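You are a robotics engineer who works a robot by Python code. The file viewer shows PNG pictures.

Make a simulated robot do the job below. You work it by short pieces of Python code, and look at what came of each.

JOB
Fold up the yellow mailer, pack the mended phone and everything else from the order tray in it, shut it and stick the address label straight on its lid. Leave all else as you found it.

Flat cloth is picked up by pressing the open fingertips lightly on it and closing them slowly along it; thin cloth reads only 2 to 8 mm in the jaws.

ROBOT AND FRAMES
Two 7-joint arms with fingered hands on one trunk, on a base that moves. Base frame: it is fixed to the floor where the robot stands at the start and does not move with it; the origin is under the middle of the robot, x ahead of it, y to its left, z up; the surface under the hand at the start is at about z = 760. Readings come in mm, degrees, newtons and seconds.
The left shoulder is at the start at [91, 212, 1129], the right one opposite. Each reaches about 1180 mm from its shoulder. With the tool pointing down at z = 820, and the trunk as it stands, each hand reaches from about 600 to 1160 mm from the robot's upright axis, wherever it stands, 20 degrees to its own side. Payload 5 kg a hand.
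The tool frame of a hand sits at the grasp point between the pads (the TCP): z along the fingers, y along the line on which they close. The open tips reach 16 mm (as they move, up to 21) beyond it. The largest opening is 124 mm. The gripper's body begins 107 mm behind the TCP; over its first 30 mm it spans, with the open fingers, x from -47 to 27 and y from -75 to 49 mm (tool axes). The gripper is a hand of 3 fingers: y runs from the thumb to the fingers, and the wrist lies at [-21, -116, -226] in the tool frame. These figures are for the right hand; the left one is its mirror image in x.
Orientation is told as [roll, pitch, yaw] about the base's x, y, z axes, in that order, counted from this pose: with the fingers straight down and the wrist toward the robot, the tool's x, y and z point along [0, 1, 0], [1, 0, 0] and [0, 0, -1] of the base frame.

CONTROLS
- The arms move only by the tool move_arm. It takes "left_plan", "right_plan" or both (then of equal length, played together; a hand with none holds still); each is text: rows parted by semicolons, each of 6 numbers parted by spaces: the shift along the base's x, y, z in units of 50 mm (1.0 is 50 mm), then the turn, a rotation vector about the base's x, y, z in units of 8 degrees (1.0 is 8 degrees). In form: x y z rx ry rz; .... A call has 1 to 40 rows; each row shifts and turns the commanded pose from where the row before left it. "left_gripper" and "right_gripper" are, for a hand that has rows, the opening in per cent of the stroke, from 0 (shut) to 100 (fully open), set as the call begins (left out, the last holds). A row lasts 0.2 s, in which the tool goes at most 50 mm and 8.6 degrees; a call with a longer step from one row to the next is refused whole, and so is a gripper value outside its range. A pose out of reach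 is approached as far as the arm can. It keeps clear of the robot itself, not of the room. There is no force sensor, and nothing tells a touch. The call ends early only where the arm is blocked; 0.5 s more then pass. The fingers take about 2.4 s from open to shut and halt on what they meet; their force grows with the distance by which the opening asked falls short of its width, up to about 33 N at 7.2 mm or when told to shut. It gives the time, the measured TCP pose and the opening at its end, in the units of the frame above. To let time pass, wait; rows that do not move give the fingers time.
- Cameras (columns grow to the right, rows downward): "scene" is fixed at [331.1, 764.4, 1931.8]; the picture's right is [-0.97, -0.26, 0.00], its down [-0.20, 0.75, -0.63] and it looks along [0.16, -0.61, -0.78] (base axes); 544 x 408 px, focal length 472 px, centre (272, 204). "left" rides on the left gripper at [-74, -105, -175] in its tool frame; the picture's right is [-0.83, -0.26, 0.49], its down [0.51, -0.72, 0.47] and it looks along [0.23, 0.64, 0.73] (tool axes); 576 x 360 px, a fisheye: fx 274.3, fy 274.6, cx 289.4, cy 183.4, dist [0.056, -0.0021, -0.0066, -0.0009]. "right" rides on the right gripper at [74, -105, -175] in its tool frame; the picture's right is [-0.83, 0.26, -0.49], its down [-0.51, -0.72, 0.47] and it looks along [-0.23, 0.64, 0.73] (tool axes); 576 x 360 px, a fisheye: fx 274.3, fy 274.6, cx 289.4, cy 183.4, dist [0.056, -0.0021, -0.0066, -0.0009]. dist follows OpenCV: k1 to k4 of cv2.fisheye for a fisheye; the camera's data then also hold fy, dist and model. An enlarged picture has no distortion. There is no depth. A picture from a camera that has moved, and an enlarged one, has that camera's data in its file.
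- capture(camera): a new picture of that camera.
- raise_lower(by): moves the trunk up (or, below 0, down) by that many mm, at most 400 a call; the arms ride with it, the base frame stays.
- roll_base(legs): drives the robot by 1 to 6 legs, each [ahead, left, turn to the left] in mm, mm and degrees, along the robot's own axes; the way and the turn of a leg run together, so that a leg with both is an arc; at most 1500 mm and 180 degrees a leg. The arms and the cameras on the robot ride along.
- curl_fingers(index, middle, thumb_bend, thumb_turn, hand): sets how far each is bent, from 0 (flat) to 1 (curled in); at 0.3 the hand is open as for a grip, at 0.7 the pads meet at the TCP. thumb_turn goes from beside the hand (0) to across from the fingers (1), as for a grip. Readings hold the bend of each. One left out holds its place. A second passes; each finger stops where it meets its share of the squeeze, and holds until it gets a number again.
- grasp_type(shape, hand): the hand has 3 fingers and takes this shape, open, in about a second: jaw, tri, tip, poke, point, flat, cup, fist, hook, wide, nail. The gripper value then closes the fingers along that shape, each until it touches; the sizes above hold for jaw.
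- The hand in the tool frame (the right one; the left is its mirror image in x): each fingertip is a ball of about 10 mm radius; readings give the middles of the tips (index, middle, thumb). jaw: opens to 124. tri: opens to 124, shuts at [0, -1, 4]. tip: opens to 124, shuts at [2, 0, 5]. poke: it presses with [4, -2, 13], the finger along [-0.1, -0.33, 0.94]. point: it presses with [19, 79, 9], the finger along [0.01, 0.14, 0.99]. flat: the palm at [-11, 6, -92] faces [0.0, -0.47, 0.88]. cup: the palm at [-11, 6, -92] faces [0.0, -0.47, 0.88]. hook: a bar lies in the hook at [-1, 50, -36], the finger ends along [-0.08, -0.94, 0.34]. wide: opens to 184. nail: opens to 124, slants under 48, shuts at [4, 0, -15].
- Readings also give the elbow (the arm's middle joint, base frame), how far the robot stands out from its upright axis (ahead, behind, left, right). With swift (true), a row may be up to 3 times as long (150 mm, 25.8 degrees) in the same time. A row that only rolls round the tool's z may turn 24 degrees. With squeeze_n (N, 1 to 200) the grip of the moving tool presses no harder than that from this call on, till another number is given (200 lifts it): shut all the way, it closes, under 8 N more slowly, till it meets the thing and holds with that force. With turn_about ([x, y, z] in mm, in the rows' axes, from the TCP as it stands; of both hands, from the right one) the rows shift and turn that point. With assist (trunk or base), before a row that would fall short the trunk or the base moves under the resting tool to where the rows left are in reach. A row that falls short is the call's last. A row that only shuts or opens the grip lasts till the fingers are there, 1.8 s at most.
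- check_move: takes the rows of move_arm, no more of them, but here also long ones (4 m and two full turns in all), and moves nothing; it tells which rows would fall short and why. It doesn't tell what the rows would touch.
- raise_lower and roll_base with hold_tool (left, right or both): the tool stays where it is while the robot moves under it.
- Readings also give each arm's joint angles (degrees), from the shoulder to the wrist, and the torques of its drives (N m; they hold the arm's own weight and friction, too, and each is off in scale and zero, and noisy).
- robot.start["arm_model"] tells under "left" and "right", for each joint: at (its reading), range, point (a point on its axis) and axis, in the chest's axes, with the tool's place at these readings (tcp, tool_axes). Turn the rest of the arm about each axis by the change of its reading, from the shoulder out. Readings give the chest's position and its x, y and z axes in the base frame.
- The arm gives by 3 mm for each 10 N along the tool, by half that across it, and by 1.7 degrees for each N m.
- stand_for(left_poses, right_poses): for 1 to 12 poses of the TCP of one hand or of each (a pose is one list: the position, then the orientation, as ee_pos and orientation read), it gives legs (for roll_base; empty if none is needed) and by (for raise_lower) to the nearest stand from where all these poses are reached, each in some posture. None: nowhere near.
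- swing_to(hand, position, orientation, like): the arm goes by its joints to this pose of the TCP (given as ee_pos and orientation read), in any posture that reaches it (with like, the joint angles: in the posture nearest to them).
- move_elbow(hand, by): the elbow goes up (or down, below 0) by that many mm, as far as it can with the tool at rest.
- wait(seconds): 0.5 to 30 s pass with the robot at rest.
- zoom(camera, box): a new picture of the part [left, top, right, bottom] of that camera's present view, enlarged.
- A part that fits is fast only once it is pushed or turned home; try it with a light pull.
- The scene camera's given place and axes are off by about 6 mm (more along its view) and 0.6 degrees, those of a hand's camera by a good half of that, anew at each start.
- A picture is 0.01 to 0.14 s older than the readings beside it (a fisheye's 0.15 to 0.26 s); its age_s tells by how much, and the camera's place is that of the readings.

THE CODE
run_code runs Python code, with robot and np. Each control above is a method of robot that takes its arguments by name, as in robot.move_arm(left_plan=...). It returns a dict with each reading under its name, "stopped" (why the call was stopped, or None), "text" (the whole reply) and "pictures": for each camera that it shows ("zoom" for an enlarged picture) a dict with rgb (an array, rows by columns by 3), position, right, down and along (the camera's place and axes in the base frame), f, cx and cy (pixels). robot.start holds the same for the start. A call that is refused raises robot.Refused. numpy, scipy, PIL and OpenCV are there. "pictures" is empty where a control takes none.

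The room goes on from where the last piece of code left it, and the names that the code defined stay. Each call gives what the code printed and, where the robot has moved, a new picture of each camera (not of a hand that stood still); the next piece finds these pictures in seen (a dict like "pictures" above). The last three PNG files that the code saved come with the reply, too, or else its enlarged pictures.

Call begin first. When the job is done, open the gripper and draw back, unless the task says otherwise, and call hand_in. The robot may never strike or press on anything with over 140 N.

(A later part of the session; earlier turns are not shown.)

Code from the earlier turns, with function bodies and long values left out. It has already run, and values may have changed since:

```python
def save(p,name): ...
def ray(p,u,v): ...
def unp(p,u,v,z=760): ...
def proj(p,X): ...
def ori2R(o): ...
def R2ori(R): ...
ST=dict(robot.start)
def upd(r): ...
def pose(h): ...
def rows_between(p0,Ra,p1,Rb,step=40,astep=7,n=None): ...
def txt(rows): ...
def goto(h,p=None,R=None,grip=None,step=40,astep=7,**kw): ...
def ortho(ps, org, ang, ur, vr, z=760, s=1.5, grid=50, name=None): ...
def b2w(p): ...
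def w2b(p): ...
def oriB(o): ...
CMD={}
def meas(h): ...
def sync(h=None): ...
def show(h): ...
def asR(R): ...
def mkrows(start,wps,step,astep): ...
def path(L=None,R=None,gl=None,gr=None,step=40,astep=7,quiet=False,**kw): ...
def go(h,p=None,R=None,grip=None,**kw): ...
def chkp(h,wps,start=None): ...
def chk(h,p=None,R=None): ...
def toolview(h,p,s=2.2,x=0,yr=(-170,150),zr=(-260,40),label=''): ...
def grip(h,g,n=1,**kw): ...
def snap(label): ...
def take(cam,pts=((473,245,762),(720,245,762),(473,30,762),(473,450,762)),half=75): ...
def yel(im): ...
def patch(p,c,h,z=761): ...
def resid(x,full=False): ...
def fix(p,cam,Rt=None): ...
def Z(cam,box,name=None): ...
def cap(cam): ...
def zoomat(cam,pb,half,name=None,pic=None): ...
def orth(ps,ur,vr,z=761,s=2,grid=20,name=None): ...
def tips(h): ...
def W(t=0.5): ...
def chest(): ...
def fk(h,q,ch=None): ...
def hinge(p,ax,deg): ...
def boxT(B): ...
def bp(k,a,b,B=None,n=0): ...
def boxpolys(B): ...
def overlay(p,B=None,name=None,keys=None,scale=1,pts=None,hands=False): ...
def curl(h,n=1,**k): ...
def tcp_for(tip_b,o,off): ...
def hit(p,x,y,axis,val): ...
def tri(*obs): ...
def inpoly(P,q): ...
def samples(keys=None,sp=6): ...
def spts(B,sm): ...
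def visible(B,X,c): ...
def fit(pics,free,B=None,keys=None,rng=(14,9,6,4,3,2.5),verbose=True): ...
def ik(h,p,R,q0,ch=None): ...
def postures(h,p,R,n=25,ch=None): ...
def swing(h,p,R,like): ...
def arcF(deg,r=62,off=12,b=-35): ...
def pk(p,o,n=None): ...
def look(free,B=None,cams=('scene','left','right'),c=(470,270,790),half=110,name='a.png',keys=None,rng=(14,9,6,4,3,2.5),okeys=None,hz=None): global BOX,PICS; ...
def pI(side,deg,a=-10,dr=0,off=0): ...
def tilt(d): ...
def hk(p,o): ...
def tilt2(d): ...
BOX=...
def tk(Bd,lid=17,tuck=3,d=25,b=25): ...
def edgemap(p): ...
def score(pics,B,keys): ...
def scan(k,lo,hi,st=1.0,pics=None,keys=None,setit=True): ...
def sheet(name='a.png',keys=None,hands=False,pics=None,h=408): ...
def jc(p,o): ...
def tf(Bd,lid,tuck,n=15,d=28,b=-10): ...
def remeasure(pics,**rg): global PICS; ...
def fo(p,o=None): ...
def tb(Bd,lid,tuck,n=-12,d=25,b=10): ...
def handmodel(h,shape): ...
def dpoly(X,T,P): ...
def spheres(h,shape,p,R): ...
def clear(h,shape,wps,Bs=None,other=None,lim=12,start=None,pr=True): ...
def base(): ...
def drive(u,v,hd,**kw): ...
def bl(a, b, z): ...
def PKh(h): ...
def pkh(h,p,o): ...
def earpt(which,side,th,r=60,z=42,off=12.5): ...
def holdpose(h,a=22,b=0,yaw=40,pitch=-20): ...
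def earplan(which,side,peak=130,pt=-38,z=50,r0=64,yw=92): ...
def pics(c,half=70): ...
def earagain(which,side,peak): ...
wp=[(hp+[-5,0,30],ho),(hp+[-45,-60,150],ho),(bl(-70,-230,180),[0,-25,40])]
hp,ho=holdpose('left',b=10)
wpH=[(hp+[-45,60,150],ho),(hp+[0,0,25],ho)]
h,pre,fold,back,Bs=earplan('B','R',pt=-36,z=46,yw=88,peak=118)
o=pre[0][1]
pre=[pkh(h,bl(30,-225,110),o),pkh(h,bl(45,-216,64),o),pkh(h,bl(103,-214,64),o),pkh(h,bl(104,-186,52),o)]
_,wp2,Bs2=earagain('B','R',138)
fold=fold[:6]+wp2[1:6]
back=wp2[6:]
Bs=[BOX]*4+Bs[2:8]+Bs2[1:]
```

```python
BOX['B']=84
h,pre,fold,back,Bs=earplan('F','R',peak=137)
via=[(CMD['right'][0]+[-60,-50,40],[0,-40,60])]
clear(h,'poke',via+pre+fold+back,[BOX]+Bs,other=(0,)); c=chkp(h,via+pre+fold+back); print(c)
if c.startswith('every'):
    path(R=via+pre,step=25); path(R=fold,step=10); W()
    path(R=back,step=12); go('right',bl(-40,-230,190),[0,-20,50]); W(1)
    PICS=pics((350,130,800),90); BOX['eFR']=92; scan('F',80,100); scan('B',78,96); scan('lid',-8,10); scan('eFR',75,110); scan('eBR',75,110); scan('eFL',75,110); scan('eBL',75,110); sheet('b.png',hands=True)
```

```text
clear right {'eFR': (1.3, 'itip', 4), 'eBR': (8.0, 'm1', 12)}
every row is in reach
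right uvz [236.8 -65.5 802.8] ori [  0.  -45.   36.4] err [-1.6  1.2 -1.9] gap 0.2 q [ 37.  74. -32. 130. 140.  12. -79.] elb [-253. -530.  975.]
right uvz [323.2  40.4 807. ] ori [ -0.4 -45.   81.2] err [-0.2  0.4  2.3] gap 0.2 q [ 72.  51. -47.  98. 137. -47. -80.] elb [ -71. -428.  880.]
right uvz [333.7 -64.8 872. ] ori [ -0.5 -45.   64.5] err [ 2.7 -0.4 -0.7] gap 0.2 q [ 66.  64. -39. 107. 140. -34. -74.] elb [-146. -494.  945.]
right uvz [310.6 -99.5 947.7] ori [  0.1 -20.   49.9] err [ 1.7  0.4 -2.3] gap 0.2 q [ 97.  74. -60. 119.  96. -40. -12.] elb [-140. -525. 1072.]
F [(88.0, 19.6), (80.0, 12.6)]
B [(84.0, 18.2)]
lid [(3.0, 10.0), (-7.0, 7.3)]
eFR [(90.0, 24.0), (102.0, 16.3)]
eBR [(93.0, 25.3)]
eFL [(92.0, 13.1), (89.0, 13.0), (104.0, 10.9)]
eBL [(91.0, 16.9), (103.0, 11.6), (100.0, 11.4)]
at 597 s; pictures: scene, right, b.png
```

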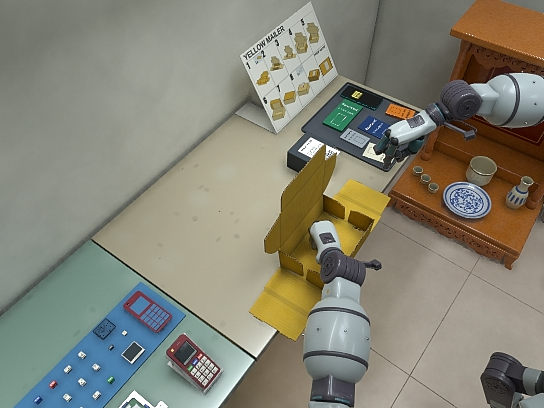

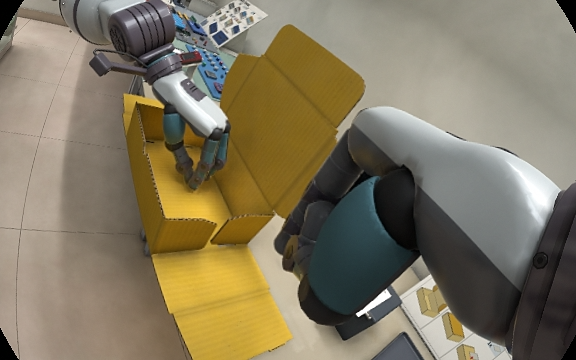

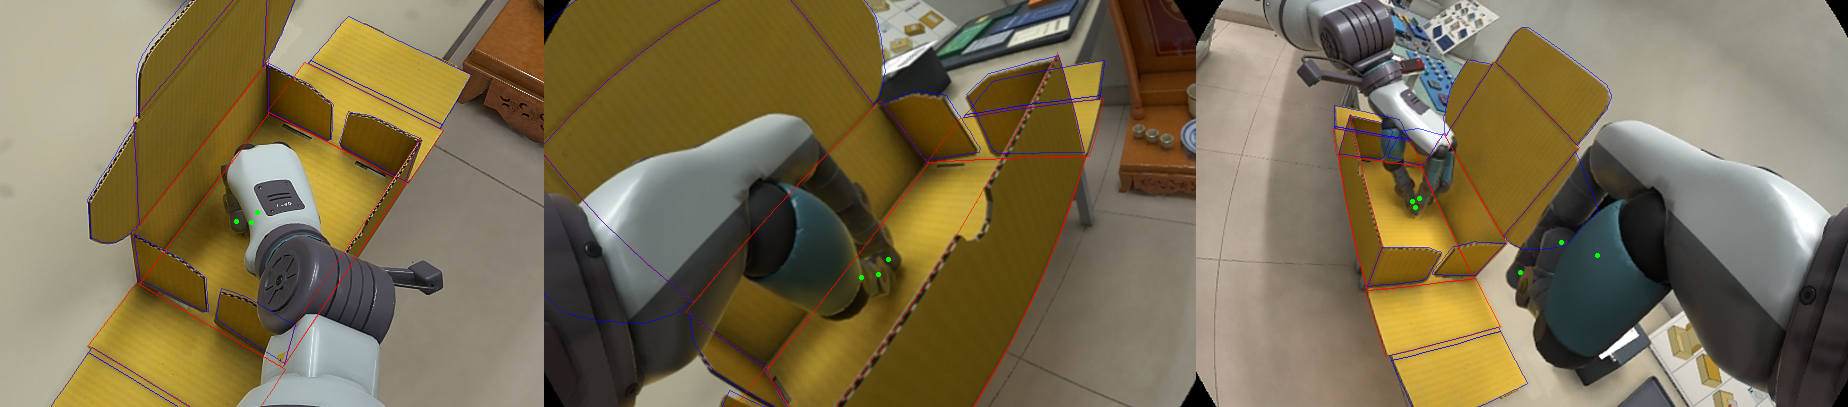

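```python
def sidept(side,S,a=-52,r=62,off=12.5):
    s=1 if side=='L' else -1; t=np.radians(S)
    return bl(a,s*(123+r*np.cos(t)+off*np.sin(t)),1.4+r*np.sin(t)-off*np.cos(t))
def sideplan(side):
    h='left' if side=='L' else 'right'; s=1 if side=='L' else -1; k='S'+side
    o=lambda pt,yw:[0,pt,BOX['yaw']-s*yw]
    pre=[pkh(h,bl(-125,s*200,60),o(-75,10)),pkh(h,bl(-115,s*188,-22),o(-100,10)),pkh(h,sidept(side,-9,a=-58),o(-100,10))]
    A=[(0,-100,10,-58),(12,-100,10,-58),(25,-95,12,-56),(38,-88,18,-52),(50,-80,25,-46),(62,-72,32,-40),(75,-65,38,-35),(89,-60,42,-30)]
    fold=[pkh(h,sidept(side,S_,a=a),o(pt,yw)) for S_,pt,yw,a in A]
    back=[pkh(h,sidept(side,S_,a=a),o(pt,yw)) for S_,pt,yw,a in ((70,-62,40,-35),(50,-65,38,-45),(40,-70,30,-70))]+[pkh(h,bl(-125,s*215,50),o(-65,30))]
    return h,pre,fold,back,[BOX]*3+[dict(BOX,**{k:x[0]}) for x in A]+[dict(BOX,**{k:x}) for x in (70,58,58,58)]
hp,ho=holdpose('left',b=50,a=20,yaw=35)
clear('left',0,[(CMD['left'][0]+[0,0,14],None),(hp+[0,0,10],ho),(hp,ho)],lim=15)
h,pre,fold,back,Bs=sideplan('R')
allw=pre+fold+back
for i in range(len(allw)):
    print(i,clear(h,'poke',[allw[i-1],allw[i]] if i else [allw[0]],[Bs[i-1],Bs[i]] if i else [Bs[0]],start=(allw[i-1][0],asR(allw[i-1][1])) if i else None,lim=10,pr=False))
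print(chkp(h,allw))
```

```text
clear left {'floor': (0.5, 'ttip', 2), 'table': (2.9, 'ttip', 2)}
0 {}
1 {}
2 {'SR': (3.2, 'i2', 1), 'tR': (9.3, 'm1', 1), 'IR': (9.3, 'm1', 1)}
3 {'SR': (-6.3, 'i2', 1), 'tR': (2.6, 'i2', 1), 'IR': (8.1, 'm1', 1)}
4 {'SR': (-6.3, 'i2', 0), 'tR': (2.1, 'i2', 1), 'IR': (7.5, 'i2', 1)}
5 {'SR': (-5.9, 'i2', 1), 'tR': (0.3, 'i2', 1), 'IR': (5.1, 'm1', 1)}
6 {'SR': (-5.8, 'i2', 0), 'tR': (-3.9, 'i1', 1), 'IR': (-7.4, 'm1', 1)}
7 {'SR': (-5.1, 'i2', 0), 'tR': (-3.9, 'i1', 0), 'IR': (-11.1, 'm1', 1)}
8 {'SR': (-3.5, 'i2', 0), 'tR': (-2.9, 'i1', 0), 'IR': (-6.8, 'm1', 0)}
9 {'SR': (-1.1, 'i2', 0), 'tR': (-0.9, 'i2', 0), 'IR': (0.7, 'i1', 0)}
10 {'SR': (0.4, 'itip', 1), 'tR': (2.0, 'i2', 0), 'IR': (3.7, 'i2', 0), 'eFR': (4.0, 'itip', 1)}
11 {'eFR': (4.0, 'itip', 0), 'SR': (0.2, 'i2', 1), 'tR': (0.2, 'i2', 1), 'IR': (1.7, 'i2', 1)}
12 {'SR': (0.2, 'i2', 0), 'tR': (0.2, 'i2', 0), 'IR': (1.7, 'i2', 0)}
13 {'SR': (5.7, 'i2', 0), 'tR': (6.0, 'i2', 0), 'IR': (2.5, 'm1', 0)}
14 {}
every row is in reach
at 597 s; pictures: scene
```

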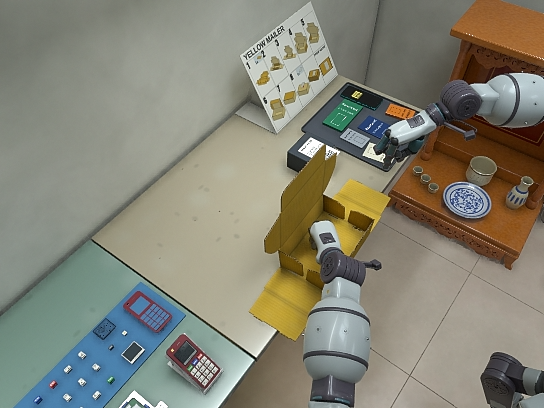

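```python
def sideplan(side):
    h='left' if side=='L' else 'right'; s=1 if side=='L' else -1; k='S'+side
    o=lambda pt,yw:[0,pt,BOX['yaw']-s*yw]
    pre=[pkh(h,bl(-135,s*200,60),o(-75,10)),pkh(h,bl(-115,s*188,-26),o(-100,10)),pkh(h,sidept(side,-11,a=-62),o(-100,10))]
    A=[(0,-100,10,-62),(12,-100,12,-62),(25,-100,16,-62),(38,-97,24,-60),(50,-92,32,-56),(62,-84,40,-48),(75,-74,45,-40),(89,-65,48,-32)]
    fold=[pkh(h,sidept(side,S_,a=a,r=60,off=14 if S_<70 else 12.5),o(pt,yw)) for S_,pt,yw,a in A]
    back=[pkh(h,sidept(side,S_,a=a,r=60,off=14),o(pt,yw)) for S_,pt,yw,a in ((72,-74,45,-42),(55,-88,38,-56),(42,-92,30,-72))]+[pkh(h,bl(-135,s*205,40),o(-80,25))]
    return h,pre,fold,back,[BOX]*3+[dict(BOX,**{k:x[0]}) for x in A]+[dict(BOX,**{k:x}) for x in (72,58,58,58)]
path(L=[(CMD['left'][0]+[0,0,18],None),(hp+[0,0,12],ho)],step=15); go('left',hp-[0,0,6],ho,step=6)
h,pre,fold,back,Bs=sideplan('R'); clear(h,'poke',pre+fold+back,Bs,other=(0,)); c=chkp(h,pre+fold+back); print(c)
path(R=pre[:2],step=25); path(R=pre[2:]+fold[:5],step=9); W()
PICS=pics((340,0,800),80); BOX['SR']=52; scan('SR',35,70); scan('IR',-10,20); sheet(hands=True)
```

```text
left uvz [363.8 181.1 791.8] ori [  0.1 -20.3 -33.7] err [ 0.4 -0.1  0.8] gap 0.0 q [ 88.  48. -68. 117.  33. -48.  41.] elb [-10. 681. 934.]
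left uvz [364.9 180.6 778.7] ori [  0.2 -20.4 -33.8] err [ 1.5 -0.7  5.7] gap 0.0 q [ 87.  47. -68. 116.  32. -47.  41.] elb [-11. 680. 924.]
clear right {'SR': (-4.8, 'i2', 3), 'tR': (3.3, 'i2', 6), 'IR': (3.6, 'm1', 7), 'eFR': (3.9, 'itip', 10)}
every row is in reach
right uvz [232.8 -64.1 731.9] ori [ 178.4  -79.7 -167.4] err [ 2.7  0.7 -1. ] gap 0.2 q [  31.   41.  -41.  101. -130.  -71.  151.] elb [-284. -371.  749.]
right uvz [294.8 -49.6 796.4] ori [-176.5  -88.2 -150.7] err [ 3.9 -0.9 -1.4] gap 0.2 q [  43.   52.  -45.  104. -129.  -55.  171.] elb [-215. -440.  820.]
SR [(70.0, 10.6), (63.0, 10.5), (49.0, 10.3)]
IR [(-10.0, 6.0), (20.0, 4.9), (17.0, 4.8)]
at 607 s; pictures: scene, right, left, a.png
```

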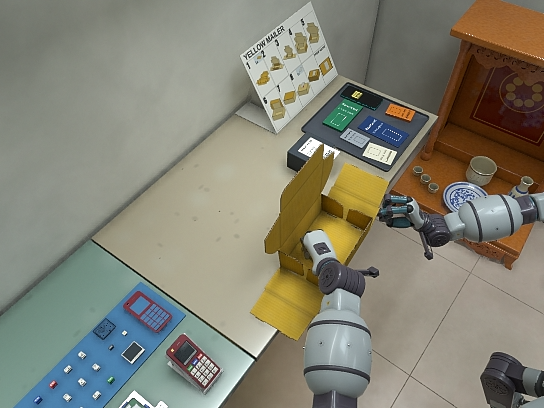

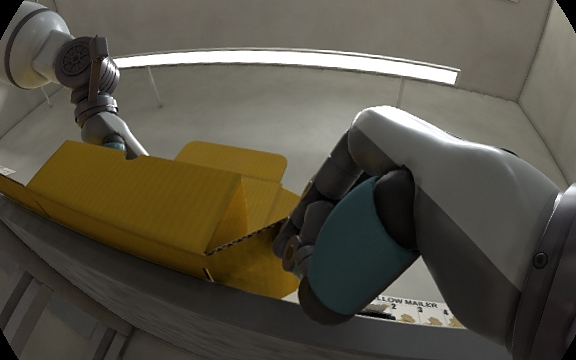

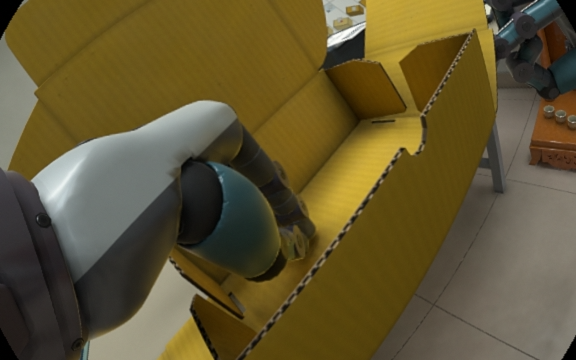

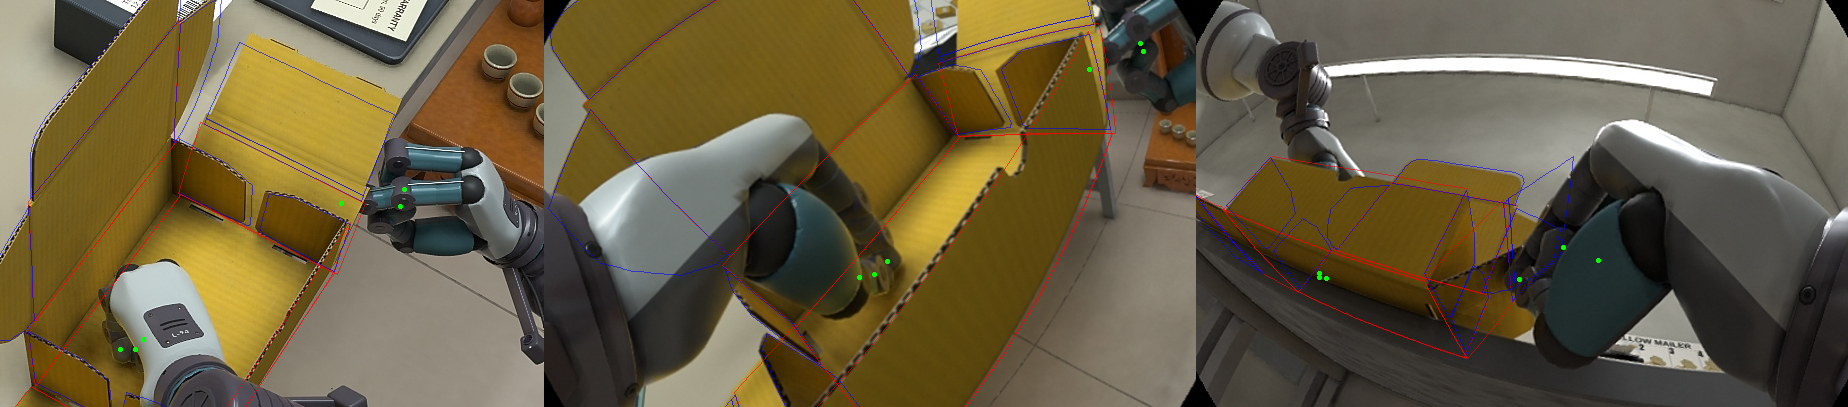

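```python
BOX.update(SR=50,IR=0)
BOX=fit(PICS,['u','v','yaw','SR','IR','F','B'],rng=(7,5,4,3,2.5))
BOX=fit(PICS,['u','v','z','roll','yaw','SR','IR','F','B'],rng=(4,3,2.5)); sheet(hands=True); print(tips('right'),ST['right_fingertips'])
```

```text
fit {'u': 347.8, 'v': 131.5, 'yaw': 2.4, 'SR': 42.9, 'IR': 6.0, 'F': 88.3, 'B': 84.7} n 1729 med 0.59
fit {'u': 348.1, 'v': 131.0, 'z': 759.6, 'roll': 0.1, 'yaw': 2.4, 'SR': 43.7, 'IR': 4.0, 'F': 87.7, 'B': 84.6} n 1738 med 0.5
[[292.9 -43.9 790.5]
 [254.2 -90.8 790.3]
 [248.6 -70.1 790.7]] [[5.7, -5.7, 1.2], [-12.8, -4.1, -56.7], [7.6, -3.9, -50.2]]
at 607 s; pictures: a.png
```

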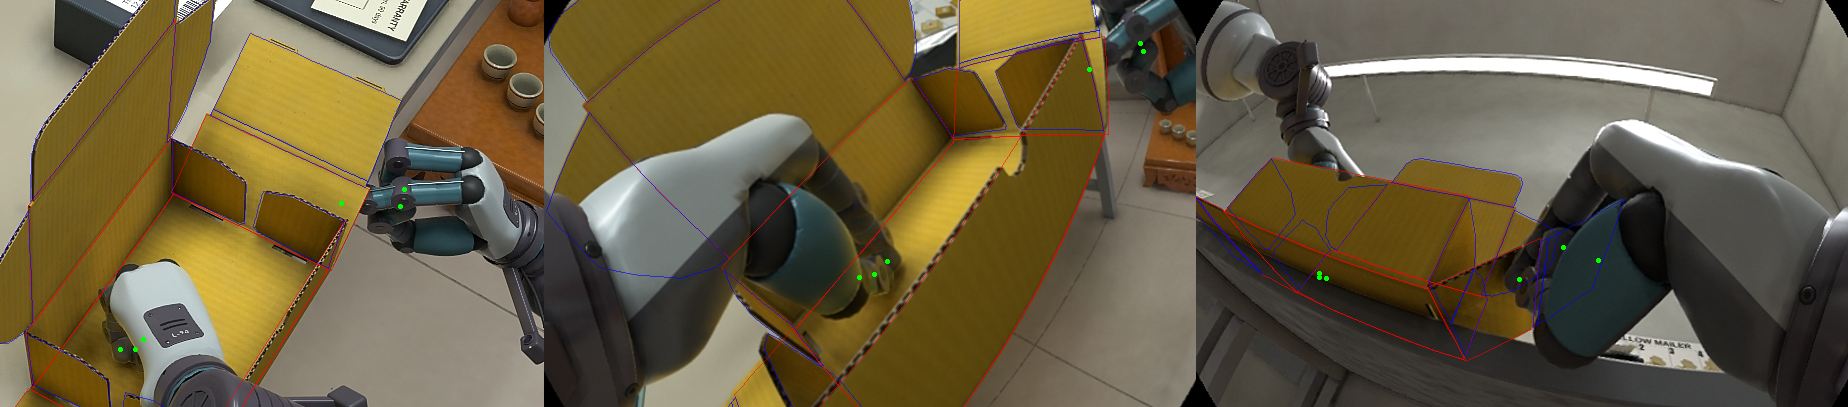

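```python
BOX.update(z=760.8,roll=0)
go('left',CMD['left'][0]-[0,0,3],step=6)
h,pre,fold,back,Bs=sideplan('R')
path(R=fold[5:],step=8); W()
PICS=pics((340,20,820),80); BOX.update(SR=84,IR=2)
BOX=fit(PICS,['u','v','yaw','SR','IR','F','B'],rng=(9,7,5,4,3,2.5)); sheet(hands=True); print(tips('right'),ST['right_fingertips'])
```

```text
left uvz [365.7 181.5 777.8] ori [  0.1 -20.5 -33.8] err [2.3 0.2 7.8] gap 0.0 q [ 87.  47. -68. 116.  31. -46.  42.] elb [ -9. 681. 929.]
right uvz [323.1 -14.5 820.7] ori [ -0.7 -64.9  50.6] err [ 0.2 -1.7 -1.9] gap 0.2 q [ 133.   55. -146.  110.  -95.  -60.  173.] elb [  -2. -452. 1140.]
fit {'u': 347.3, 'v': 131.3, 'yaw': 2.3, 'SR': 85.9, 'IR': -4.0, 'F': 88.0, 'B': 83.9} n 1726 med 0.75
[[317.4 -12.4 814.1]
 [301.  -62.5 841.7]
 [288.2 -43.7 839.6]] [[6.1, -8.9, -0.9], [-13.6, -4.7, -56.9], [8.2, -3.8, -50.5]]
at 611 s; pictures: scene, right, a.png
```

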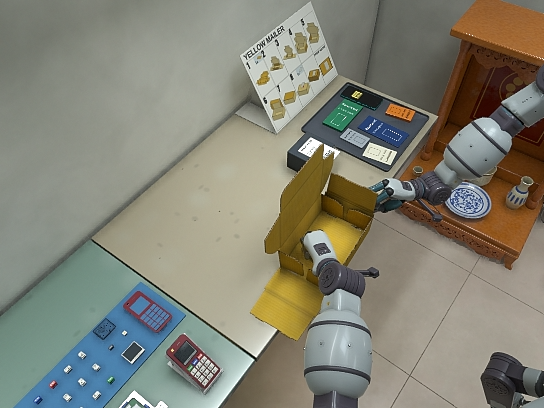

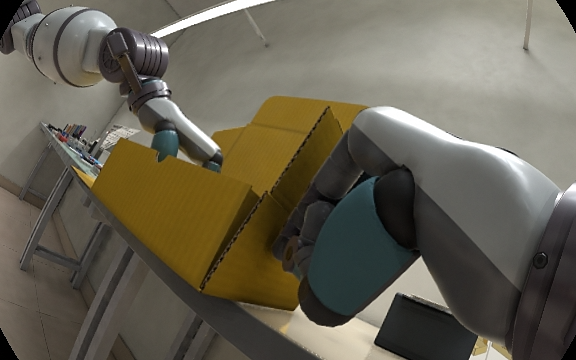

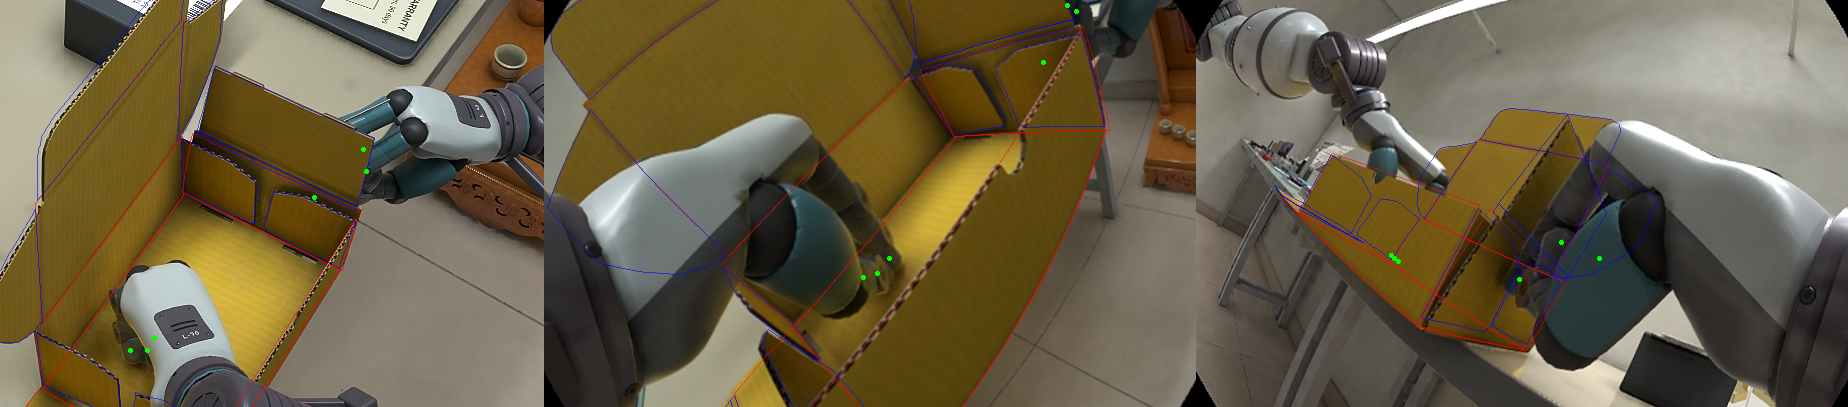

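```python
h,pre,fold,back,Bs=sideplan('R')
wp=[pkh(h,sidept('R',72,a=-35,r=60,off=14),[0,-62,50]),pkh(h,sidept('R',55,a=-40,r=55,off=16),[0,-70,48]),pkh(h,sidept('R',42,a=-60,r=55,off=16),[0,-72,45]),pkh(h,bl(-150,-225,50),[0,-60,45]),(bl(-120,-260,160),[0,-35,60])]
print(chkp('right',wp)); clear(h,'poke',wp,[dict(BOX,SR=x) for x in (72,57,55,55,55)])
path(R=wp[:3],step=10); path(R=wp[3:],step=25)
upd(robot.grasp_type(shape='jaw',hand='right')); grip('right',58,8); W(); print(ST['right_fingertips'],ST['right_finger_gap'])
PICS=pics((340,20,820),80); BOX.update(SR=55,IR=0); scan('SR',40,70); scan('IR',-15,15)
BOX=fit(PICS,['u','v','yaw','SR','IR','F','B'],rng=(4,3,2.5)); sheet()
def rollpose(side,S,fold,pitch,gap,r=60,a=-4,off=11.5):
    s=1 if side=='L' else -1
    B=dict(BOX,**{'S'+side:S,'t'+side:fold/2,'I'+side:fold/2})
    f=bp('I'+side,a,s*(208.5+r),B,n=-off); o=[0,pitch,BOX['yaw']-s*90]
    off_t=np.array([s*3.5,gap/2+10,4.5])
    return (tcp_for(f,o,off_t),o),B
def thumbof(w,gap): return w[0]+asR(w[1])@np.array([0,-gap/2-10,2.5])
def tolocal(p):
    c,s=np.cos(np.radians(BOX['yaw'])),np.sin(np.radians(BOX['yaw'])); d=np.array(p)-[BOX['u'],BOX['v'],760]; return np.array([d[0]*c+d[1]*s,-d[0]*s+d[1]*c,d[2]])
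seq=[rollpose('R',S_,f,pt,72,off=of) for S_,f,pt,of in ((50,0,-40,35),(55,0,-40,13),(65,5,-38,12),(75,12,-35,12),(85,20,-32,12),(90,30,-30,12),(90,45,-30,12),(90,60,-30,12),(90,75,-30,12),(90,88,-30,12))]
for w,B in seq: print(tolocal(w[0]),tolocal(thumbof(w,72)))
clear('right',58,[w for w,B in seq],[BOX]+[B for w,B in seq[1:]],other=(0,)); print(chkp('right',[w for w,B in seq]+[rollpose('R',90,180,0,10)[0]]))
```

```text
right hand would fall short: row 8, 9, 10, 11 (row 8: joint 3, 7 at its end (1 is at the shoulder); short by 27.0 mm and 7.0 degrees; another posture of the arm reaches the last pose; with assist the robot looks for a place from which the rows are in reach)
clear right {'SR': (-7.7, 'itip', 0), 'tR': (-5.7, 'i2', 0), 'IR': (-3.0, 'm1', 0)}
right uvz [296.3 -51.7 785.9] ori [ -0.7 -72.   45.2] err [ 1.4  0.1 -1.3] gap 0.2 q [ 121.   60. -141.  108.  -98.  -69.  168.] elb [ -29. -473. 1086.]
clock: 614.8
right hand out of reach, approached as far as the arm can: row 6 (row 6: joint 3, 7 at its end (1 is at the shoulder); short by 21.0 mm and 5.0 degrees)
right joints allow a turn about the tool's z of: [100.0, 0.0]
wanted right [ 238.1 -133.4  920. ]
right uvz [ 209.3 -105.8  813.5] ori [ -0.6 -59.2  45.5] err [0. 0. 0.] gap 0.2 q [ 134.   81. -145.  123. -109.  -44.  172.] elb [-188. -540. 1112.]
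[[8.7, 44.9, 4.8], [-15.4, 45.9, 5.0], [0.1, -46.6, 4.7]] 71.3
SR [(48.0, 18.6)]
IR [(5.0, 13.6)]
fit {'u': 347.8, 'v': 131.3, 'yaw': 2.4, 'SR': 46.7, 'IR': 6.1, 'F': 87.8, 'B': 84.7} n 1848 med 0.78
[  -7.5 -281.5   63.6] [  -7.5 -315.1   32.2]
[  -7.5 -255.2   86.4] [  -7.5 -288.9   54.9]
[  -7.5 -229.7  105.9] [  -7.5 -264.4   75.6]
[  -7.5 -199.9  120.1] [  -7.5 -236.1   91.7]
[  -7.5 -166.9  126.5] [  -7.5 -204.5  100. ]
[  -7.5 -143.9  125. ] [  -7.5 -182.5   99.8]
[  -7.5 -128.8  117.7] [  -7.5 -167.4   92.5]
[  -7.5 -116.1  106.8] [  -7.5 -154.7   81.6]
[  -7.5 -106.6   93.1] [  -7.5 -145.2   67.9]
[  -7.5 -101.4   79.6] [  -7.5 -140.    54.4]
clear right {'IR': (-6.0, 'm2', 1), 'eFR': (6.6, 'ttip', 9), 'SR': (4.3, 'ttip', 9)}
right hand would fall short: row 1, 2, 3, 4, 5, 6, 7 (row 1: joint 3, 7 at its end (1 is at the shoulder); short by 20.0 mm and 7.0 degrees; another posture of the arm reaches the last pose; with assist the robot looks for a place from which the rows are in reach)
at 620 s; pictures: scene, right, a.png
```

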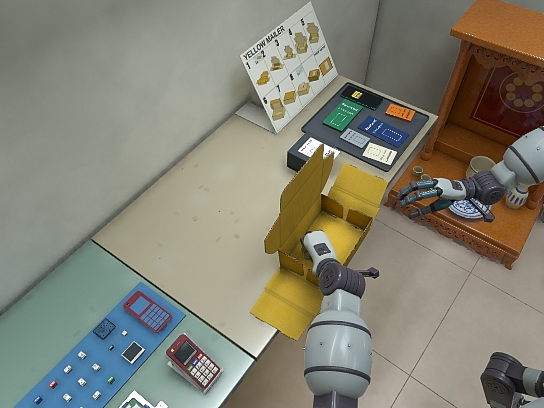

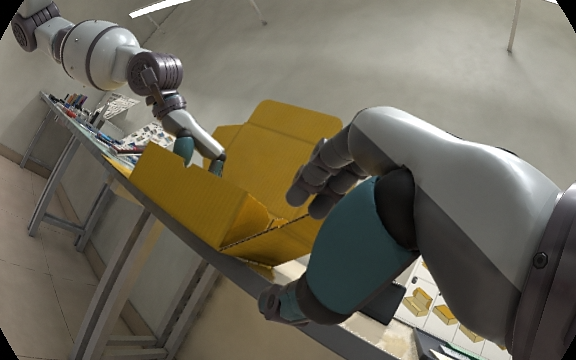

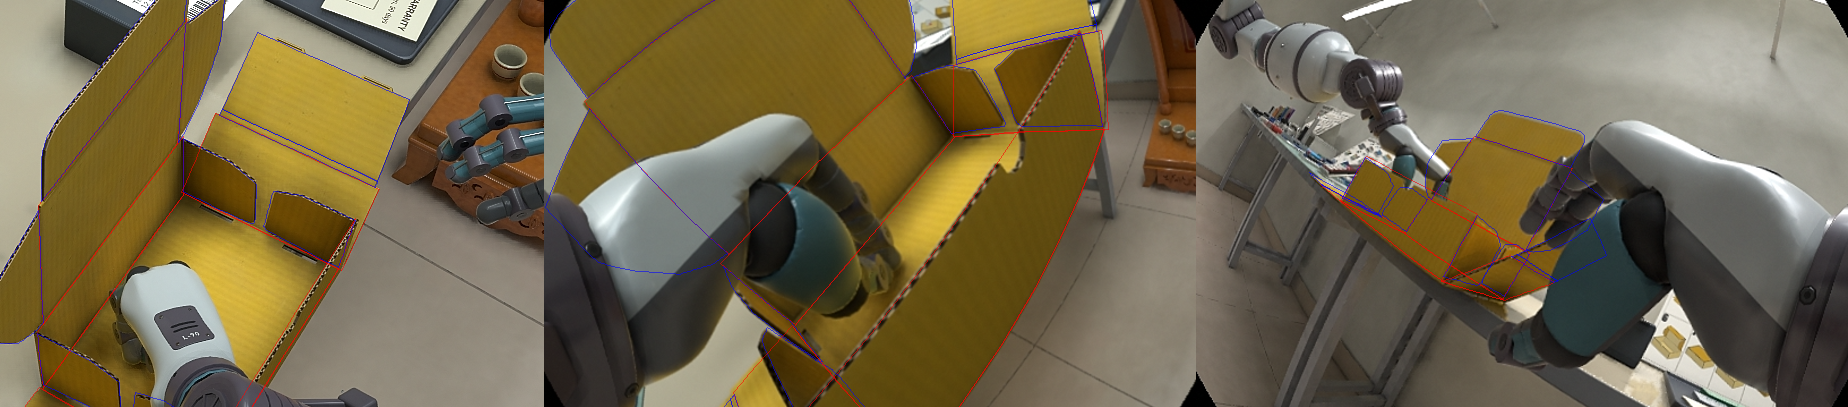

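```python
for p,o in (([200,-200,850],[0,-60,60]),([250,-280,920],[0,-55,60]),([200,-250,900],[0,-65,50]),([260,-300,1000],[0,-65,50])): print(p,o,chk('right',p,o))
for m,q,e_ in postures('right',[250,-300,980],[0,-35,85],30)[:10]: print(round(m),q.round(),e_.round())
```

```text
[200, -200, 850] [0, -60, 60] right hand would fall short: row 1, 2, 3 (row 1: joint 3, 7 at its end (1 is at the shoulder); short by 33.0 mm and 5.0 degrees; another posture of the arm reaches the last pose; with assist the robot looks for a place from which the rows are in reach)
[250, -280, 920] [0, -55, 60] right hand would fall short: row 1, 2, 3, 4, 5 (row 1: joint 3, 7 at its end (1 is at the shoulder); short by 40.0 mm and 3.0 degrees; another posture of the arm reaches the last pose; with assist the robot looks for a place from which the rows are in reach)
[200, -250, 900] [0, -65, 50] right hand would fall short: row 1, 2, 3, 4 (row 1: joint 3, 7 at its end (1 is at the shoulder); short by 40.0 mm and 2.0 degrees; another posture of the arm reaches the last pose; with assist the robot looks for a place from which the rows are in reach)
[260, -300, 1000] [0, -65, 50] right hand would fall short: row 1, 2, 3, 4, 5, 6, 7 (row 1: joint 3, 7 at its end (1 is at the shoulder); short by 36.0 mm and 1.0 degrees; another posture of the arm reaches the last pose; with assist the robot looks for a place from which the rows are in reach)
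39 [-23. 100.  48.  89. -11.  76.  85.] [-186. -541. 1166.]
39 [-26.  99.  52.  89. -12.  76.  85.] [-187. -541. 1160.]
37 [107.  82. -74.  89. -21.  78.  93.] [-191. -543. 1106.]
35 [ 82.  79. -44.  89. -26.  80.  98.] [-190. -540. 1070.]
34 [-32.  99.  59.  89. -13.  77.  87.] [-188. -542. 1153.]
31 [-35.  99.  63.  89. -14.  77.  87.] [-188. -542. 1148.]
27 [ 143.   81. -116.   89.  -14.   77.   87.] [-188. -543. 1146.]
24 [  2. 123.  -3.  89.  21.  78.  58.] [-124. -476. 1328.]
23 [ 147.   81. -120.   89.  -13.   77.   87.] [-188. -542. 1150.]
23 [ 60.  62.  -2.  89. -47.  92. 114.] [-160. -495.  938.]
at 620 s; pictures: scene
```

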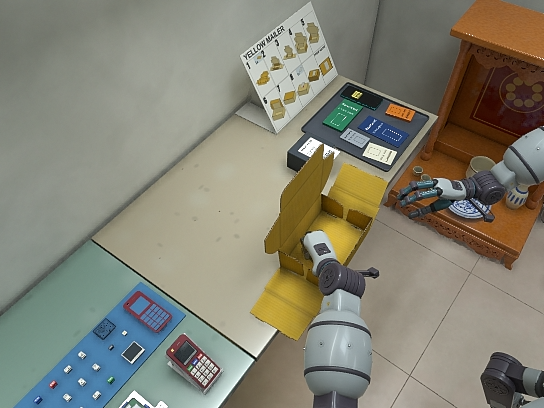

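```python
for p,o in (([150,-100,800],[0,-75,25]),([130,-100,780],[0,-85,20]),([100,-120,750],[0,-80,30]),([150,-100,850],[0,-85,20]),([160,-180,800],[0,-85,15]),([120,-105,800],[0,-59,45])): print(p,o,chk('right',p,o)[:100])
```

```text
[150, -100, 800] [0, -75, 25] every row is in reach
[130, -100, 780] [0, -85, 20] every row is in reach
[100, -120, 750] [0, -80, 30] every row is in reach
[150, -100, 850] [0, -85, 20] every row is in reach
[160, -180, 800] [0, -85, 15] every row is in reach
[120, -105, 800] [0, -59, 45] every row is in reach
at 620 s; pictures: scene
```

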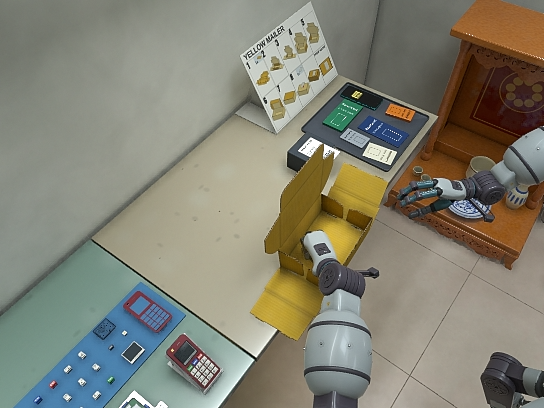

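```python
go('right',[110,-170,810],[0,-80,25])
def preview(h,shape,p,o,like):
    q0=np.array(ST[h+'_joint angles']); q1,e=ik(h,np.array(p,float),o,np.array(like,float))
    ps=[fk(h,q0+(q1-q0)*f)[:2] for f in np.linspace(0,1,16)]
    P=np.array([x[0] for x in ps]); print('q1',q1.round(),'err',round(e,1),'tcp range',P.min(0),P.max(0))
    clear(h,shape,ps,lim=80,other=(0,)); return q1
q1=preview('right',58,[110,-300,950],[0,-30,85],[107,82,-74,100,-21,78,93])
```

```text
right uvz [ 107.7 -171.3  810.4] ori [ -1.3 -80.3  26.4] err [-2.3 -1.3  0.4] gap 71.4 q [  99.   84. -132.  125. -107.  -83.  152.] elb [-230. -546. 1072.]
q1 [105.  99. -78. 108. -21.  73.  88.] err 0.0 tcp range [ 108.1 -309.3  695.1] [ 231.4 -171.4  950. ]
clear right {'table': (35.4, 'mtip', 7), 'tray': (59.0, 'm2', 7)}
at 621 s; pictures: scene, right
```

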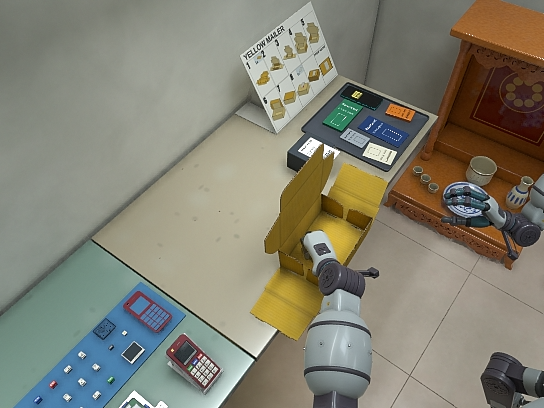

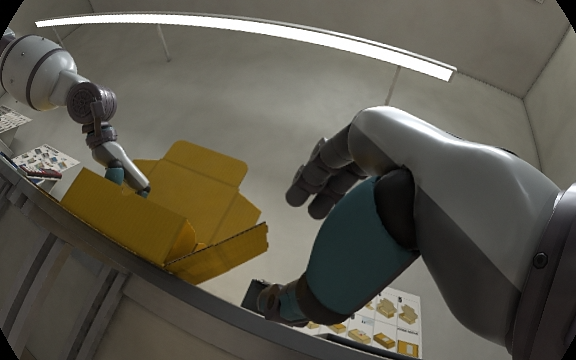

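```python
for p,o in (([140,-260,950],[0,-100,10]),([150,-300,1000],[0,-110,0]),([150,-350,1000],[0,-100,-10]),([100,-380,950],[0,-95,-20]),([60,-350,850],[0,-85,-10])): print(p,o,chk('right',p,o)[:100])
```

```text
[140, -260, 950] [0, -100, 10] every row is in reach
[150, -300, 1000] [0, -110, 0] every row is in reach
[150, -350, 1000] [0, -100, -10] every row is in reach
[100, -380, 950] [0, -95, -20] every row is in reach
[60, -350, 850] [0, -85, -10] every row is in reach
at 621 s; pictures: scene
```

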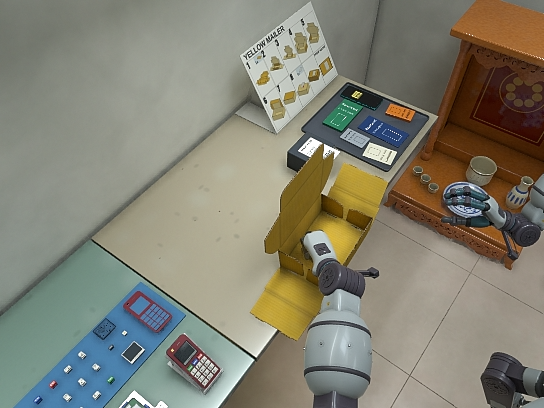

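```python
go('right',[140,-330,1020],[0,-105,-5])
q1=preview('right',58,[150,-300,1050],[0,-30,80],[107,82,-74,100,-21,78,93])
```

```text
right uvz [ 139.1 -330.3 1021.3] ori [179.7 -74.9 175. ] err [-0.9 -0.3  1.3] gap 71.4 q [ 104.   97. -117.  131.  -95.  -98.  142.] elb [-323. -554. 1124.]
q1 [110.  96. -70. 105. -23.  74. 103.] err 0.0 tcp range [ 137.8 -359.5  894.1] [ 315.3 -300.  1050. ]
clear right {'tray': (77.2, 'ttip', 7)}
at 623 s; pictures: scene, right
```

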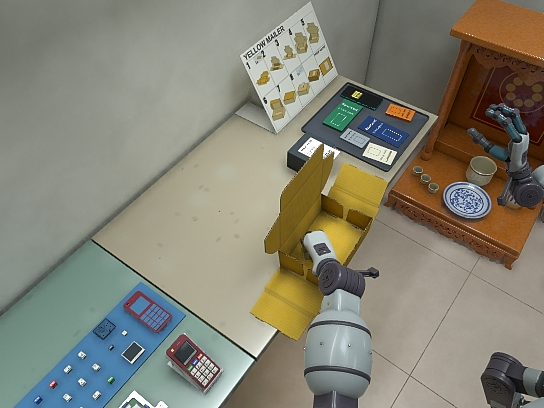

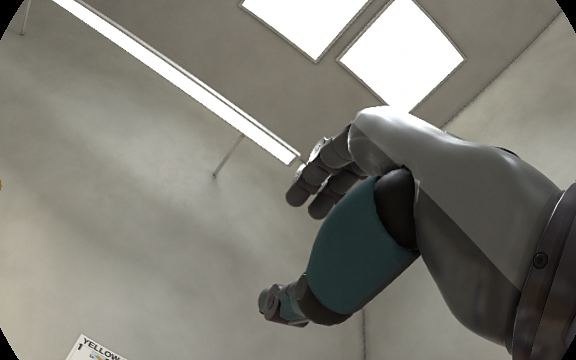

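```python
swing('right',[150,-300,1050],[0,-30,80],q1)
seq=[rollpose('R',S_,f,pt,72,off=of) for S_,f,pt,of in ((47,6,-35,45),(47,6,-35,20),(56,8,-35,15),(66,10,-34,13),(76,14,-33,12),(85,20,-32,12),(90,30,-30,12),(90,45,-30,12),(90,60,-30,12),(90,75,-30,12),(90,88,-30,12))]
pre=[(seq[0][0][0]+[-40,-50,130],seq[0][0][1]),(seq[0][0][0]+[0,-25,30],seq[0][0][1])]
clear('right',58,pre+[w for w,B in seq],[BOX]*2+[B for w,B in seq],other=(0,),lim=20); print(chkp('right',pre+[w for w,B in seq]+[rollpose('R',90,180,0,10)[0]]))
```

```text
right uvz [ 150.7 -299.8 1049.1] ori [ -0.2 -30.   79.9] err [ 0.7  0.2 -0.9] gap 71.4 q [115.  96. -75. 105. -23.  74. 103.] elb [-303. -553. 1141.]
clear right {'IR': (-2.8, 'm2', 4), 'SR': (4.3, 'ttip', 12), 'tR': (12.6, 'ttip', 11), 'eFR': (6.6, 'ttip', 12), 'eBR': (15.3, 'ttip', 12)}
every row is in reach
at 629 s; pictures: scene, right
```

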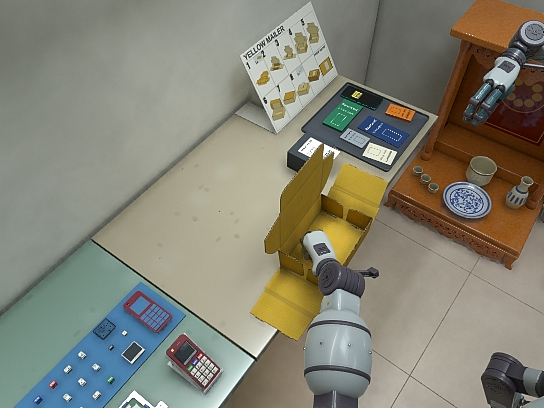

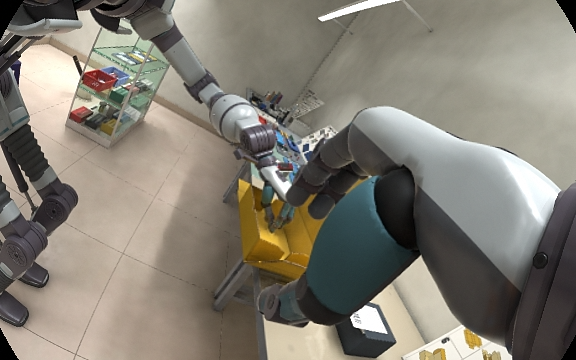

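```python
path(R=pre,step=25); path(R=[w for w,B in seq[:8]],step=9); W()
PICS=pics((340,20,840),80); BOX.update(SR=89,tR=22,IR=22)
BOX=fit(PICS,['u','v','yaw','SR','tR','IR','F','B'],rng=(7,5,4,3,2.5)); sheet(hands=True); print(tolocal(tips('right')[0]),ST['right_fingertips'])
zoomat('right',bl(-78,-120,80),40,'b.png');
```

```text
right uvz [ 351.3 -187.2  849.2] ori [  0.1 -35.2  92.3] err [-1.4 -0.1 -2.5] gap 71.4 q [104.  62. -80.  75. -23.  76.  84.] elb [ -47. -475. 1048.]
right uvz [347.1   2.2 879.3] ori [ -0.  -30.2  92.3] err [ 1.4 -0.   1.6] gap 71.5 q [110.  55. -85.  92. -32.  56.  99.] elb [   7. -447. 1062.]
fit {'u': 347.5, 'v': 131.3, 'yaw': 2.3, 'SR': 87.7, 'tR': 43.6, 'IR': 5.7, 'F': 88.7, 'B': 84.6} n 1583 med 0.64
[-13.7 -88.1 137. ] [[8.0, 44.5, 5.3], [-16.4, 45.4, 4.1], [0.1, -46.6, 4.7]]
at 639 s; pictures: scene, right, a.png, b.png
```

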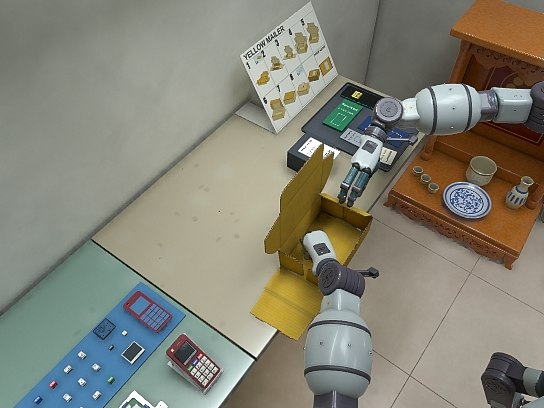

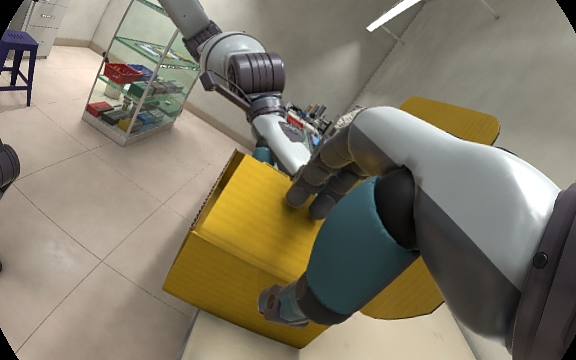

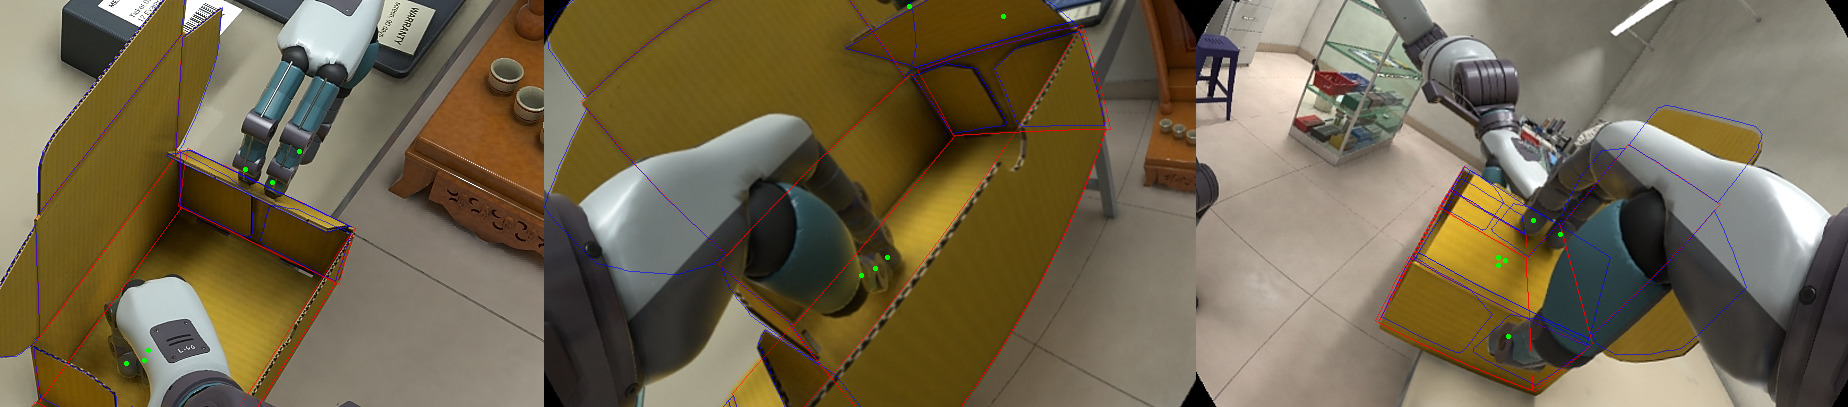

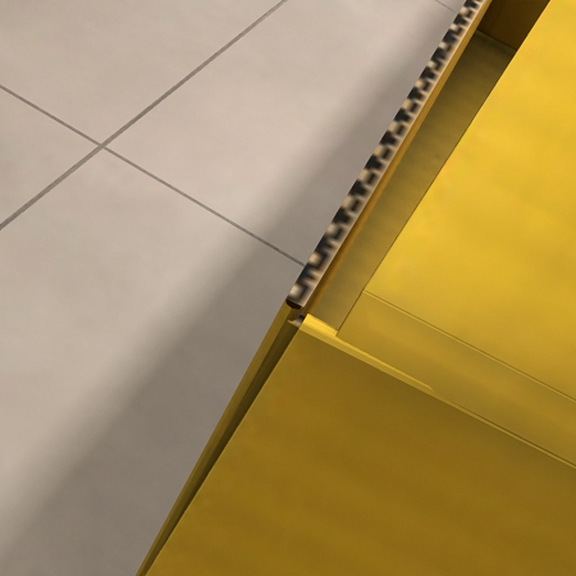

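```python
def rollpose(side,S,fold,pitch,gap,r=60,a=-4,off=11.5,t=None):
    s=1 if side=='L' else -1
    if t is None: t=min(fold*0.8,90)
    B=dict(BOX,**{'S'+side:S,'t'+side:t,'I'+side:fold-t})
    f=bp('I'+side,a,s*(208.5+r),B,n=-off); o=[0,pitch,BOX['yaw']-s*90]
    off_t=np.array([s*3.5,gap/2+10,4.5])
    return (tcp_for(f,o,off_t),o),B
seq=[rollpose('R',89,f,-30,71,off=12) for f in (60,75,90)]
for w,B in seq: print(tolocal(w[0]),tolocal(thumbof(w,71)))
path(R=[w for w,B in seq],step=8); W()
PICS=pics((340,20,840),70); BOX.update(SR=88,tR=70,IR=20)
BOX=fit(PICS,['u','v','yaw','SR','tR','IR','F','B'],rng=(7,5,4,3,2.5)); sheet(hands=True); print([tolocal(t) for t in tips('right')],ST['right_fingertips'])
zoomat('right',bl(-70,-115,80),40,'b.png');
```

```text
[  -7.5 -116.4  106.7] [  -7.5 -154.6   81.8]
[  -7.5 -106.5   92.6] [  -7.5 -144.7   67.7]
[  -7.5 -100.6   76.4] [  -7.5 -138.7   51.5]
right uvz [345.   29.3 837.4] ori [  0.  -30.3  92.2] err [ 0.9 -1.2  1. ] gap 72.1 q [107.  53. -85.  91. -33.  53.  97.] elb [  13. -431. 1042.]
fit {'u': 347.9, 'v': 128.5, 'yaw': 2.4, 'SR': 90.4, 'tR': 57.0, 'IR': 31.5, 'F': 88.4, 'B': 84.2} n 1463 med 0.74
[array([-14.7, -56.5,  96.2]), array([  9.1, -55.1,  96.6]), array([  -7.4, -136.5,   50. ])] [[7.5, 45.8, 5.0], [-16.3, 47.2, 5.4], [0.1, -46.6, 4.7]]
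at 642 s; pictures: scene, right, a.png, b.png
```

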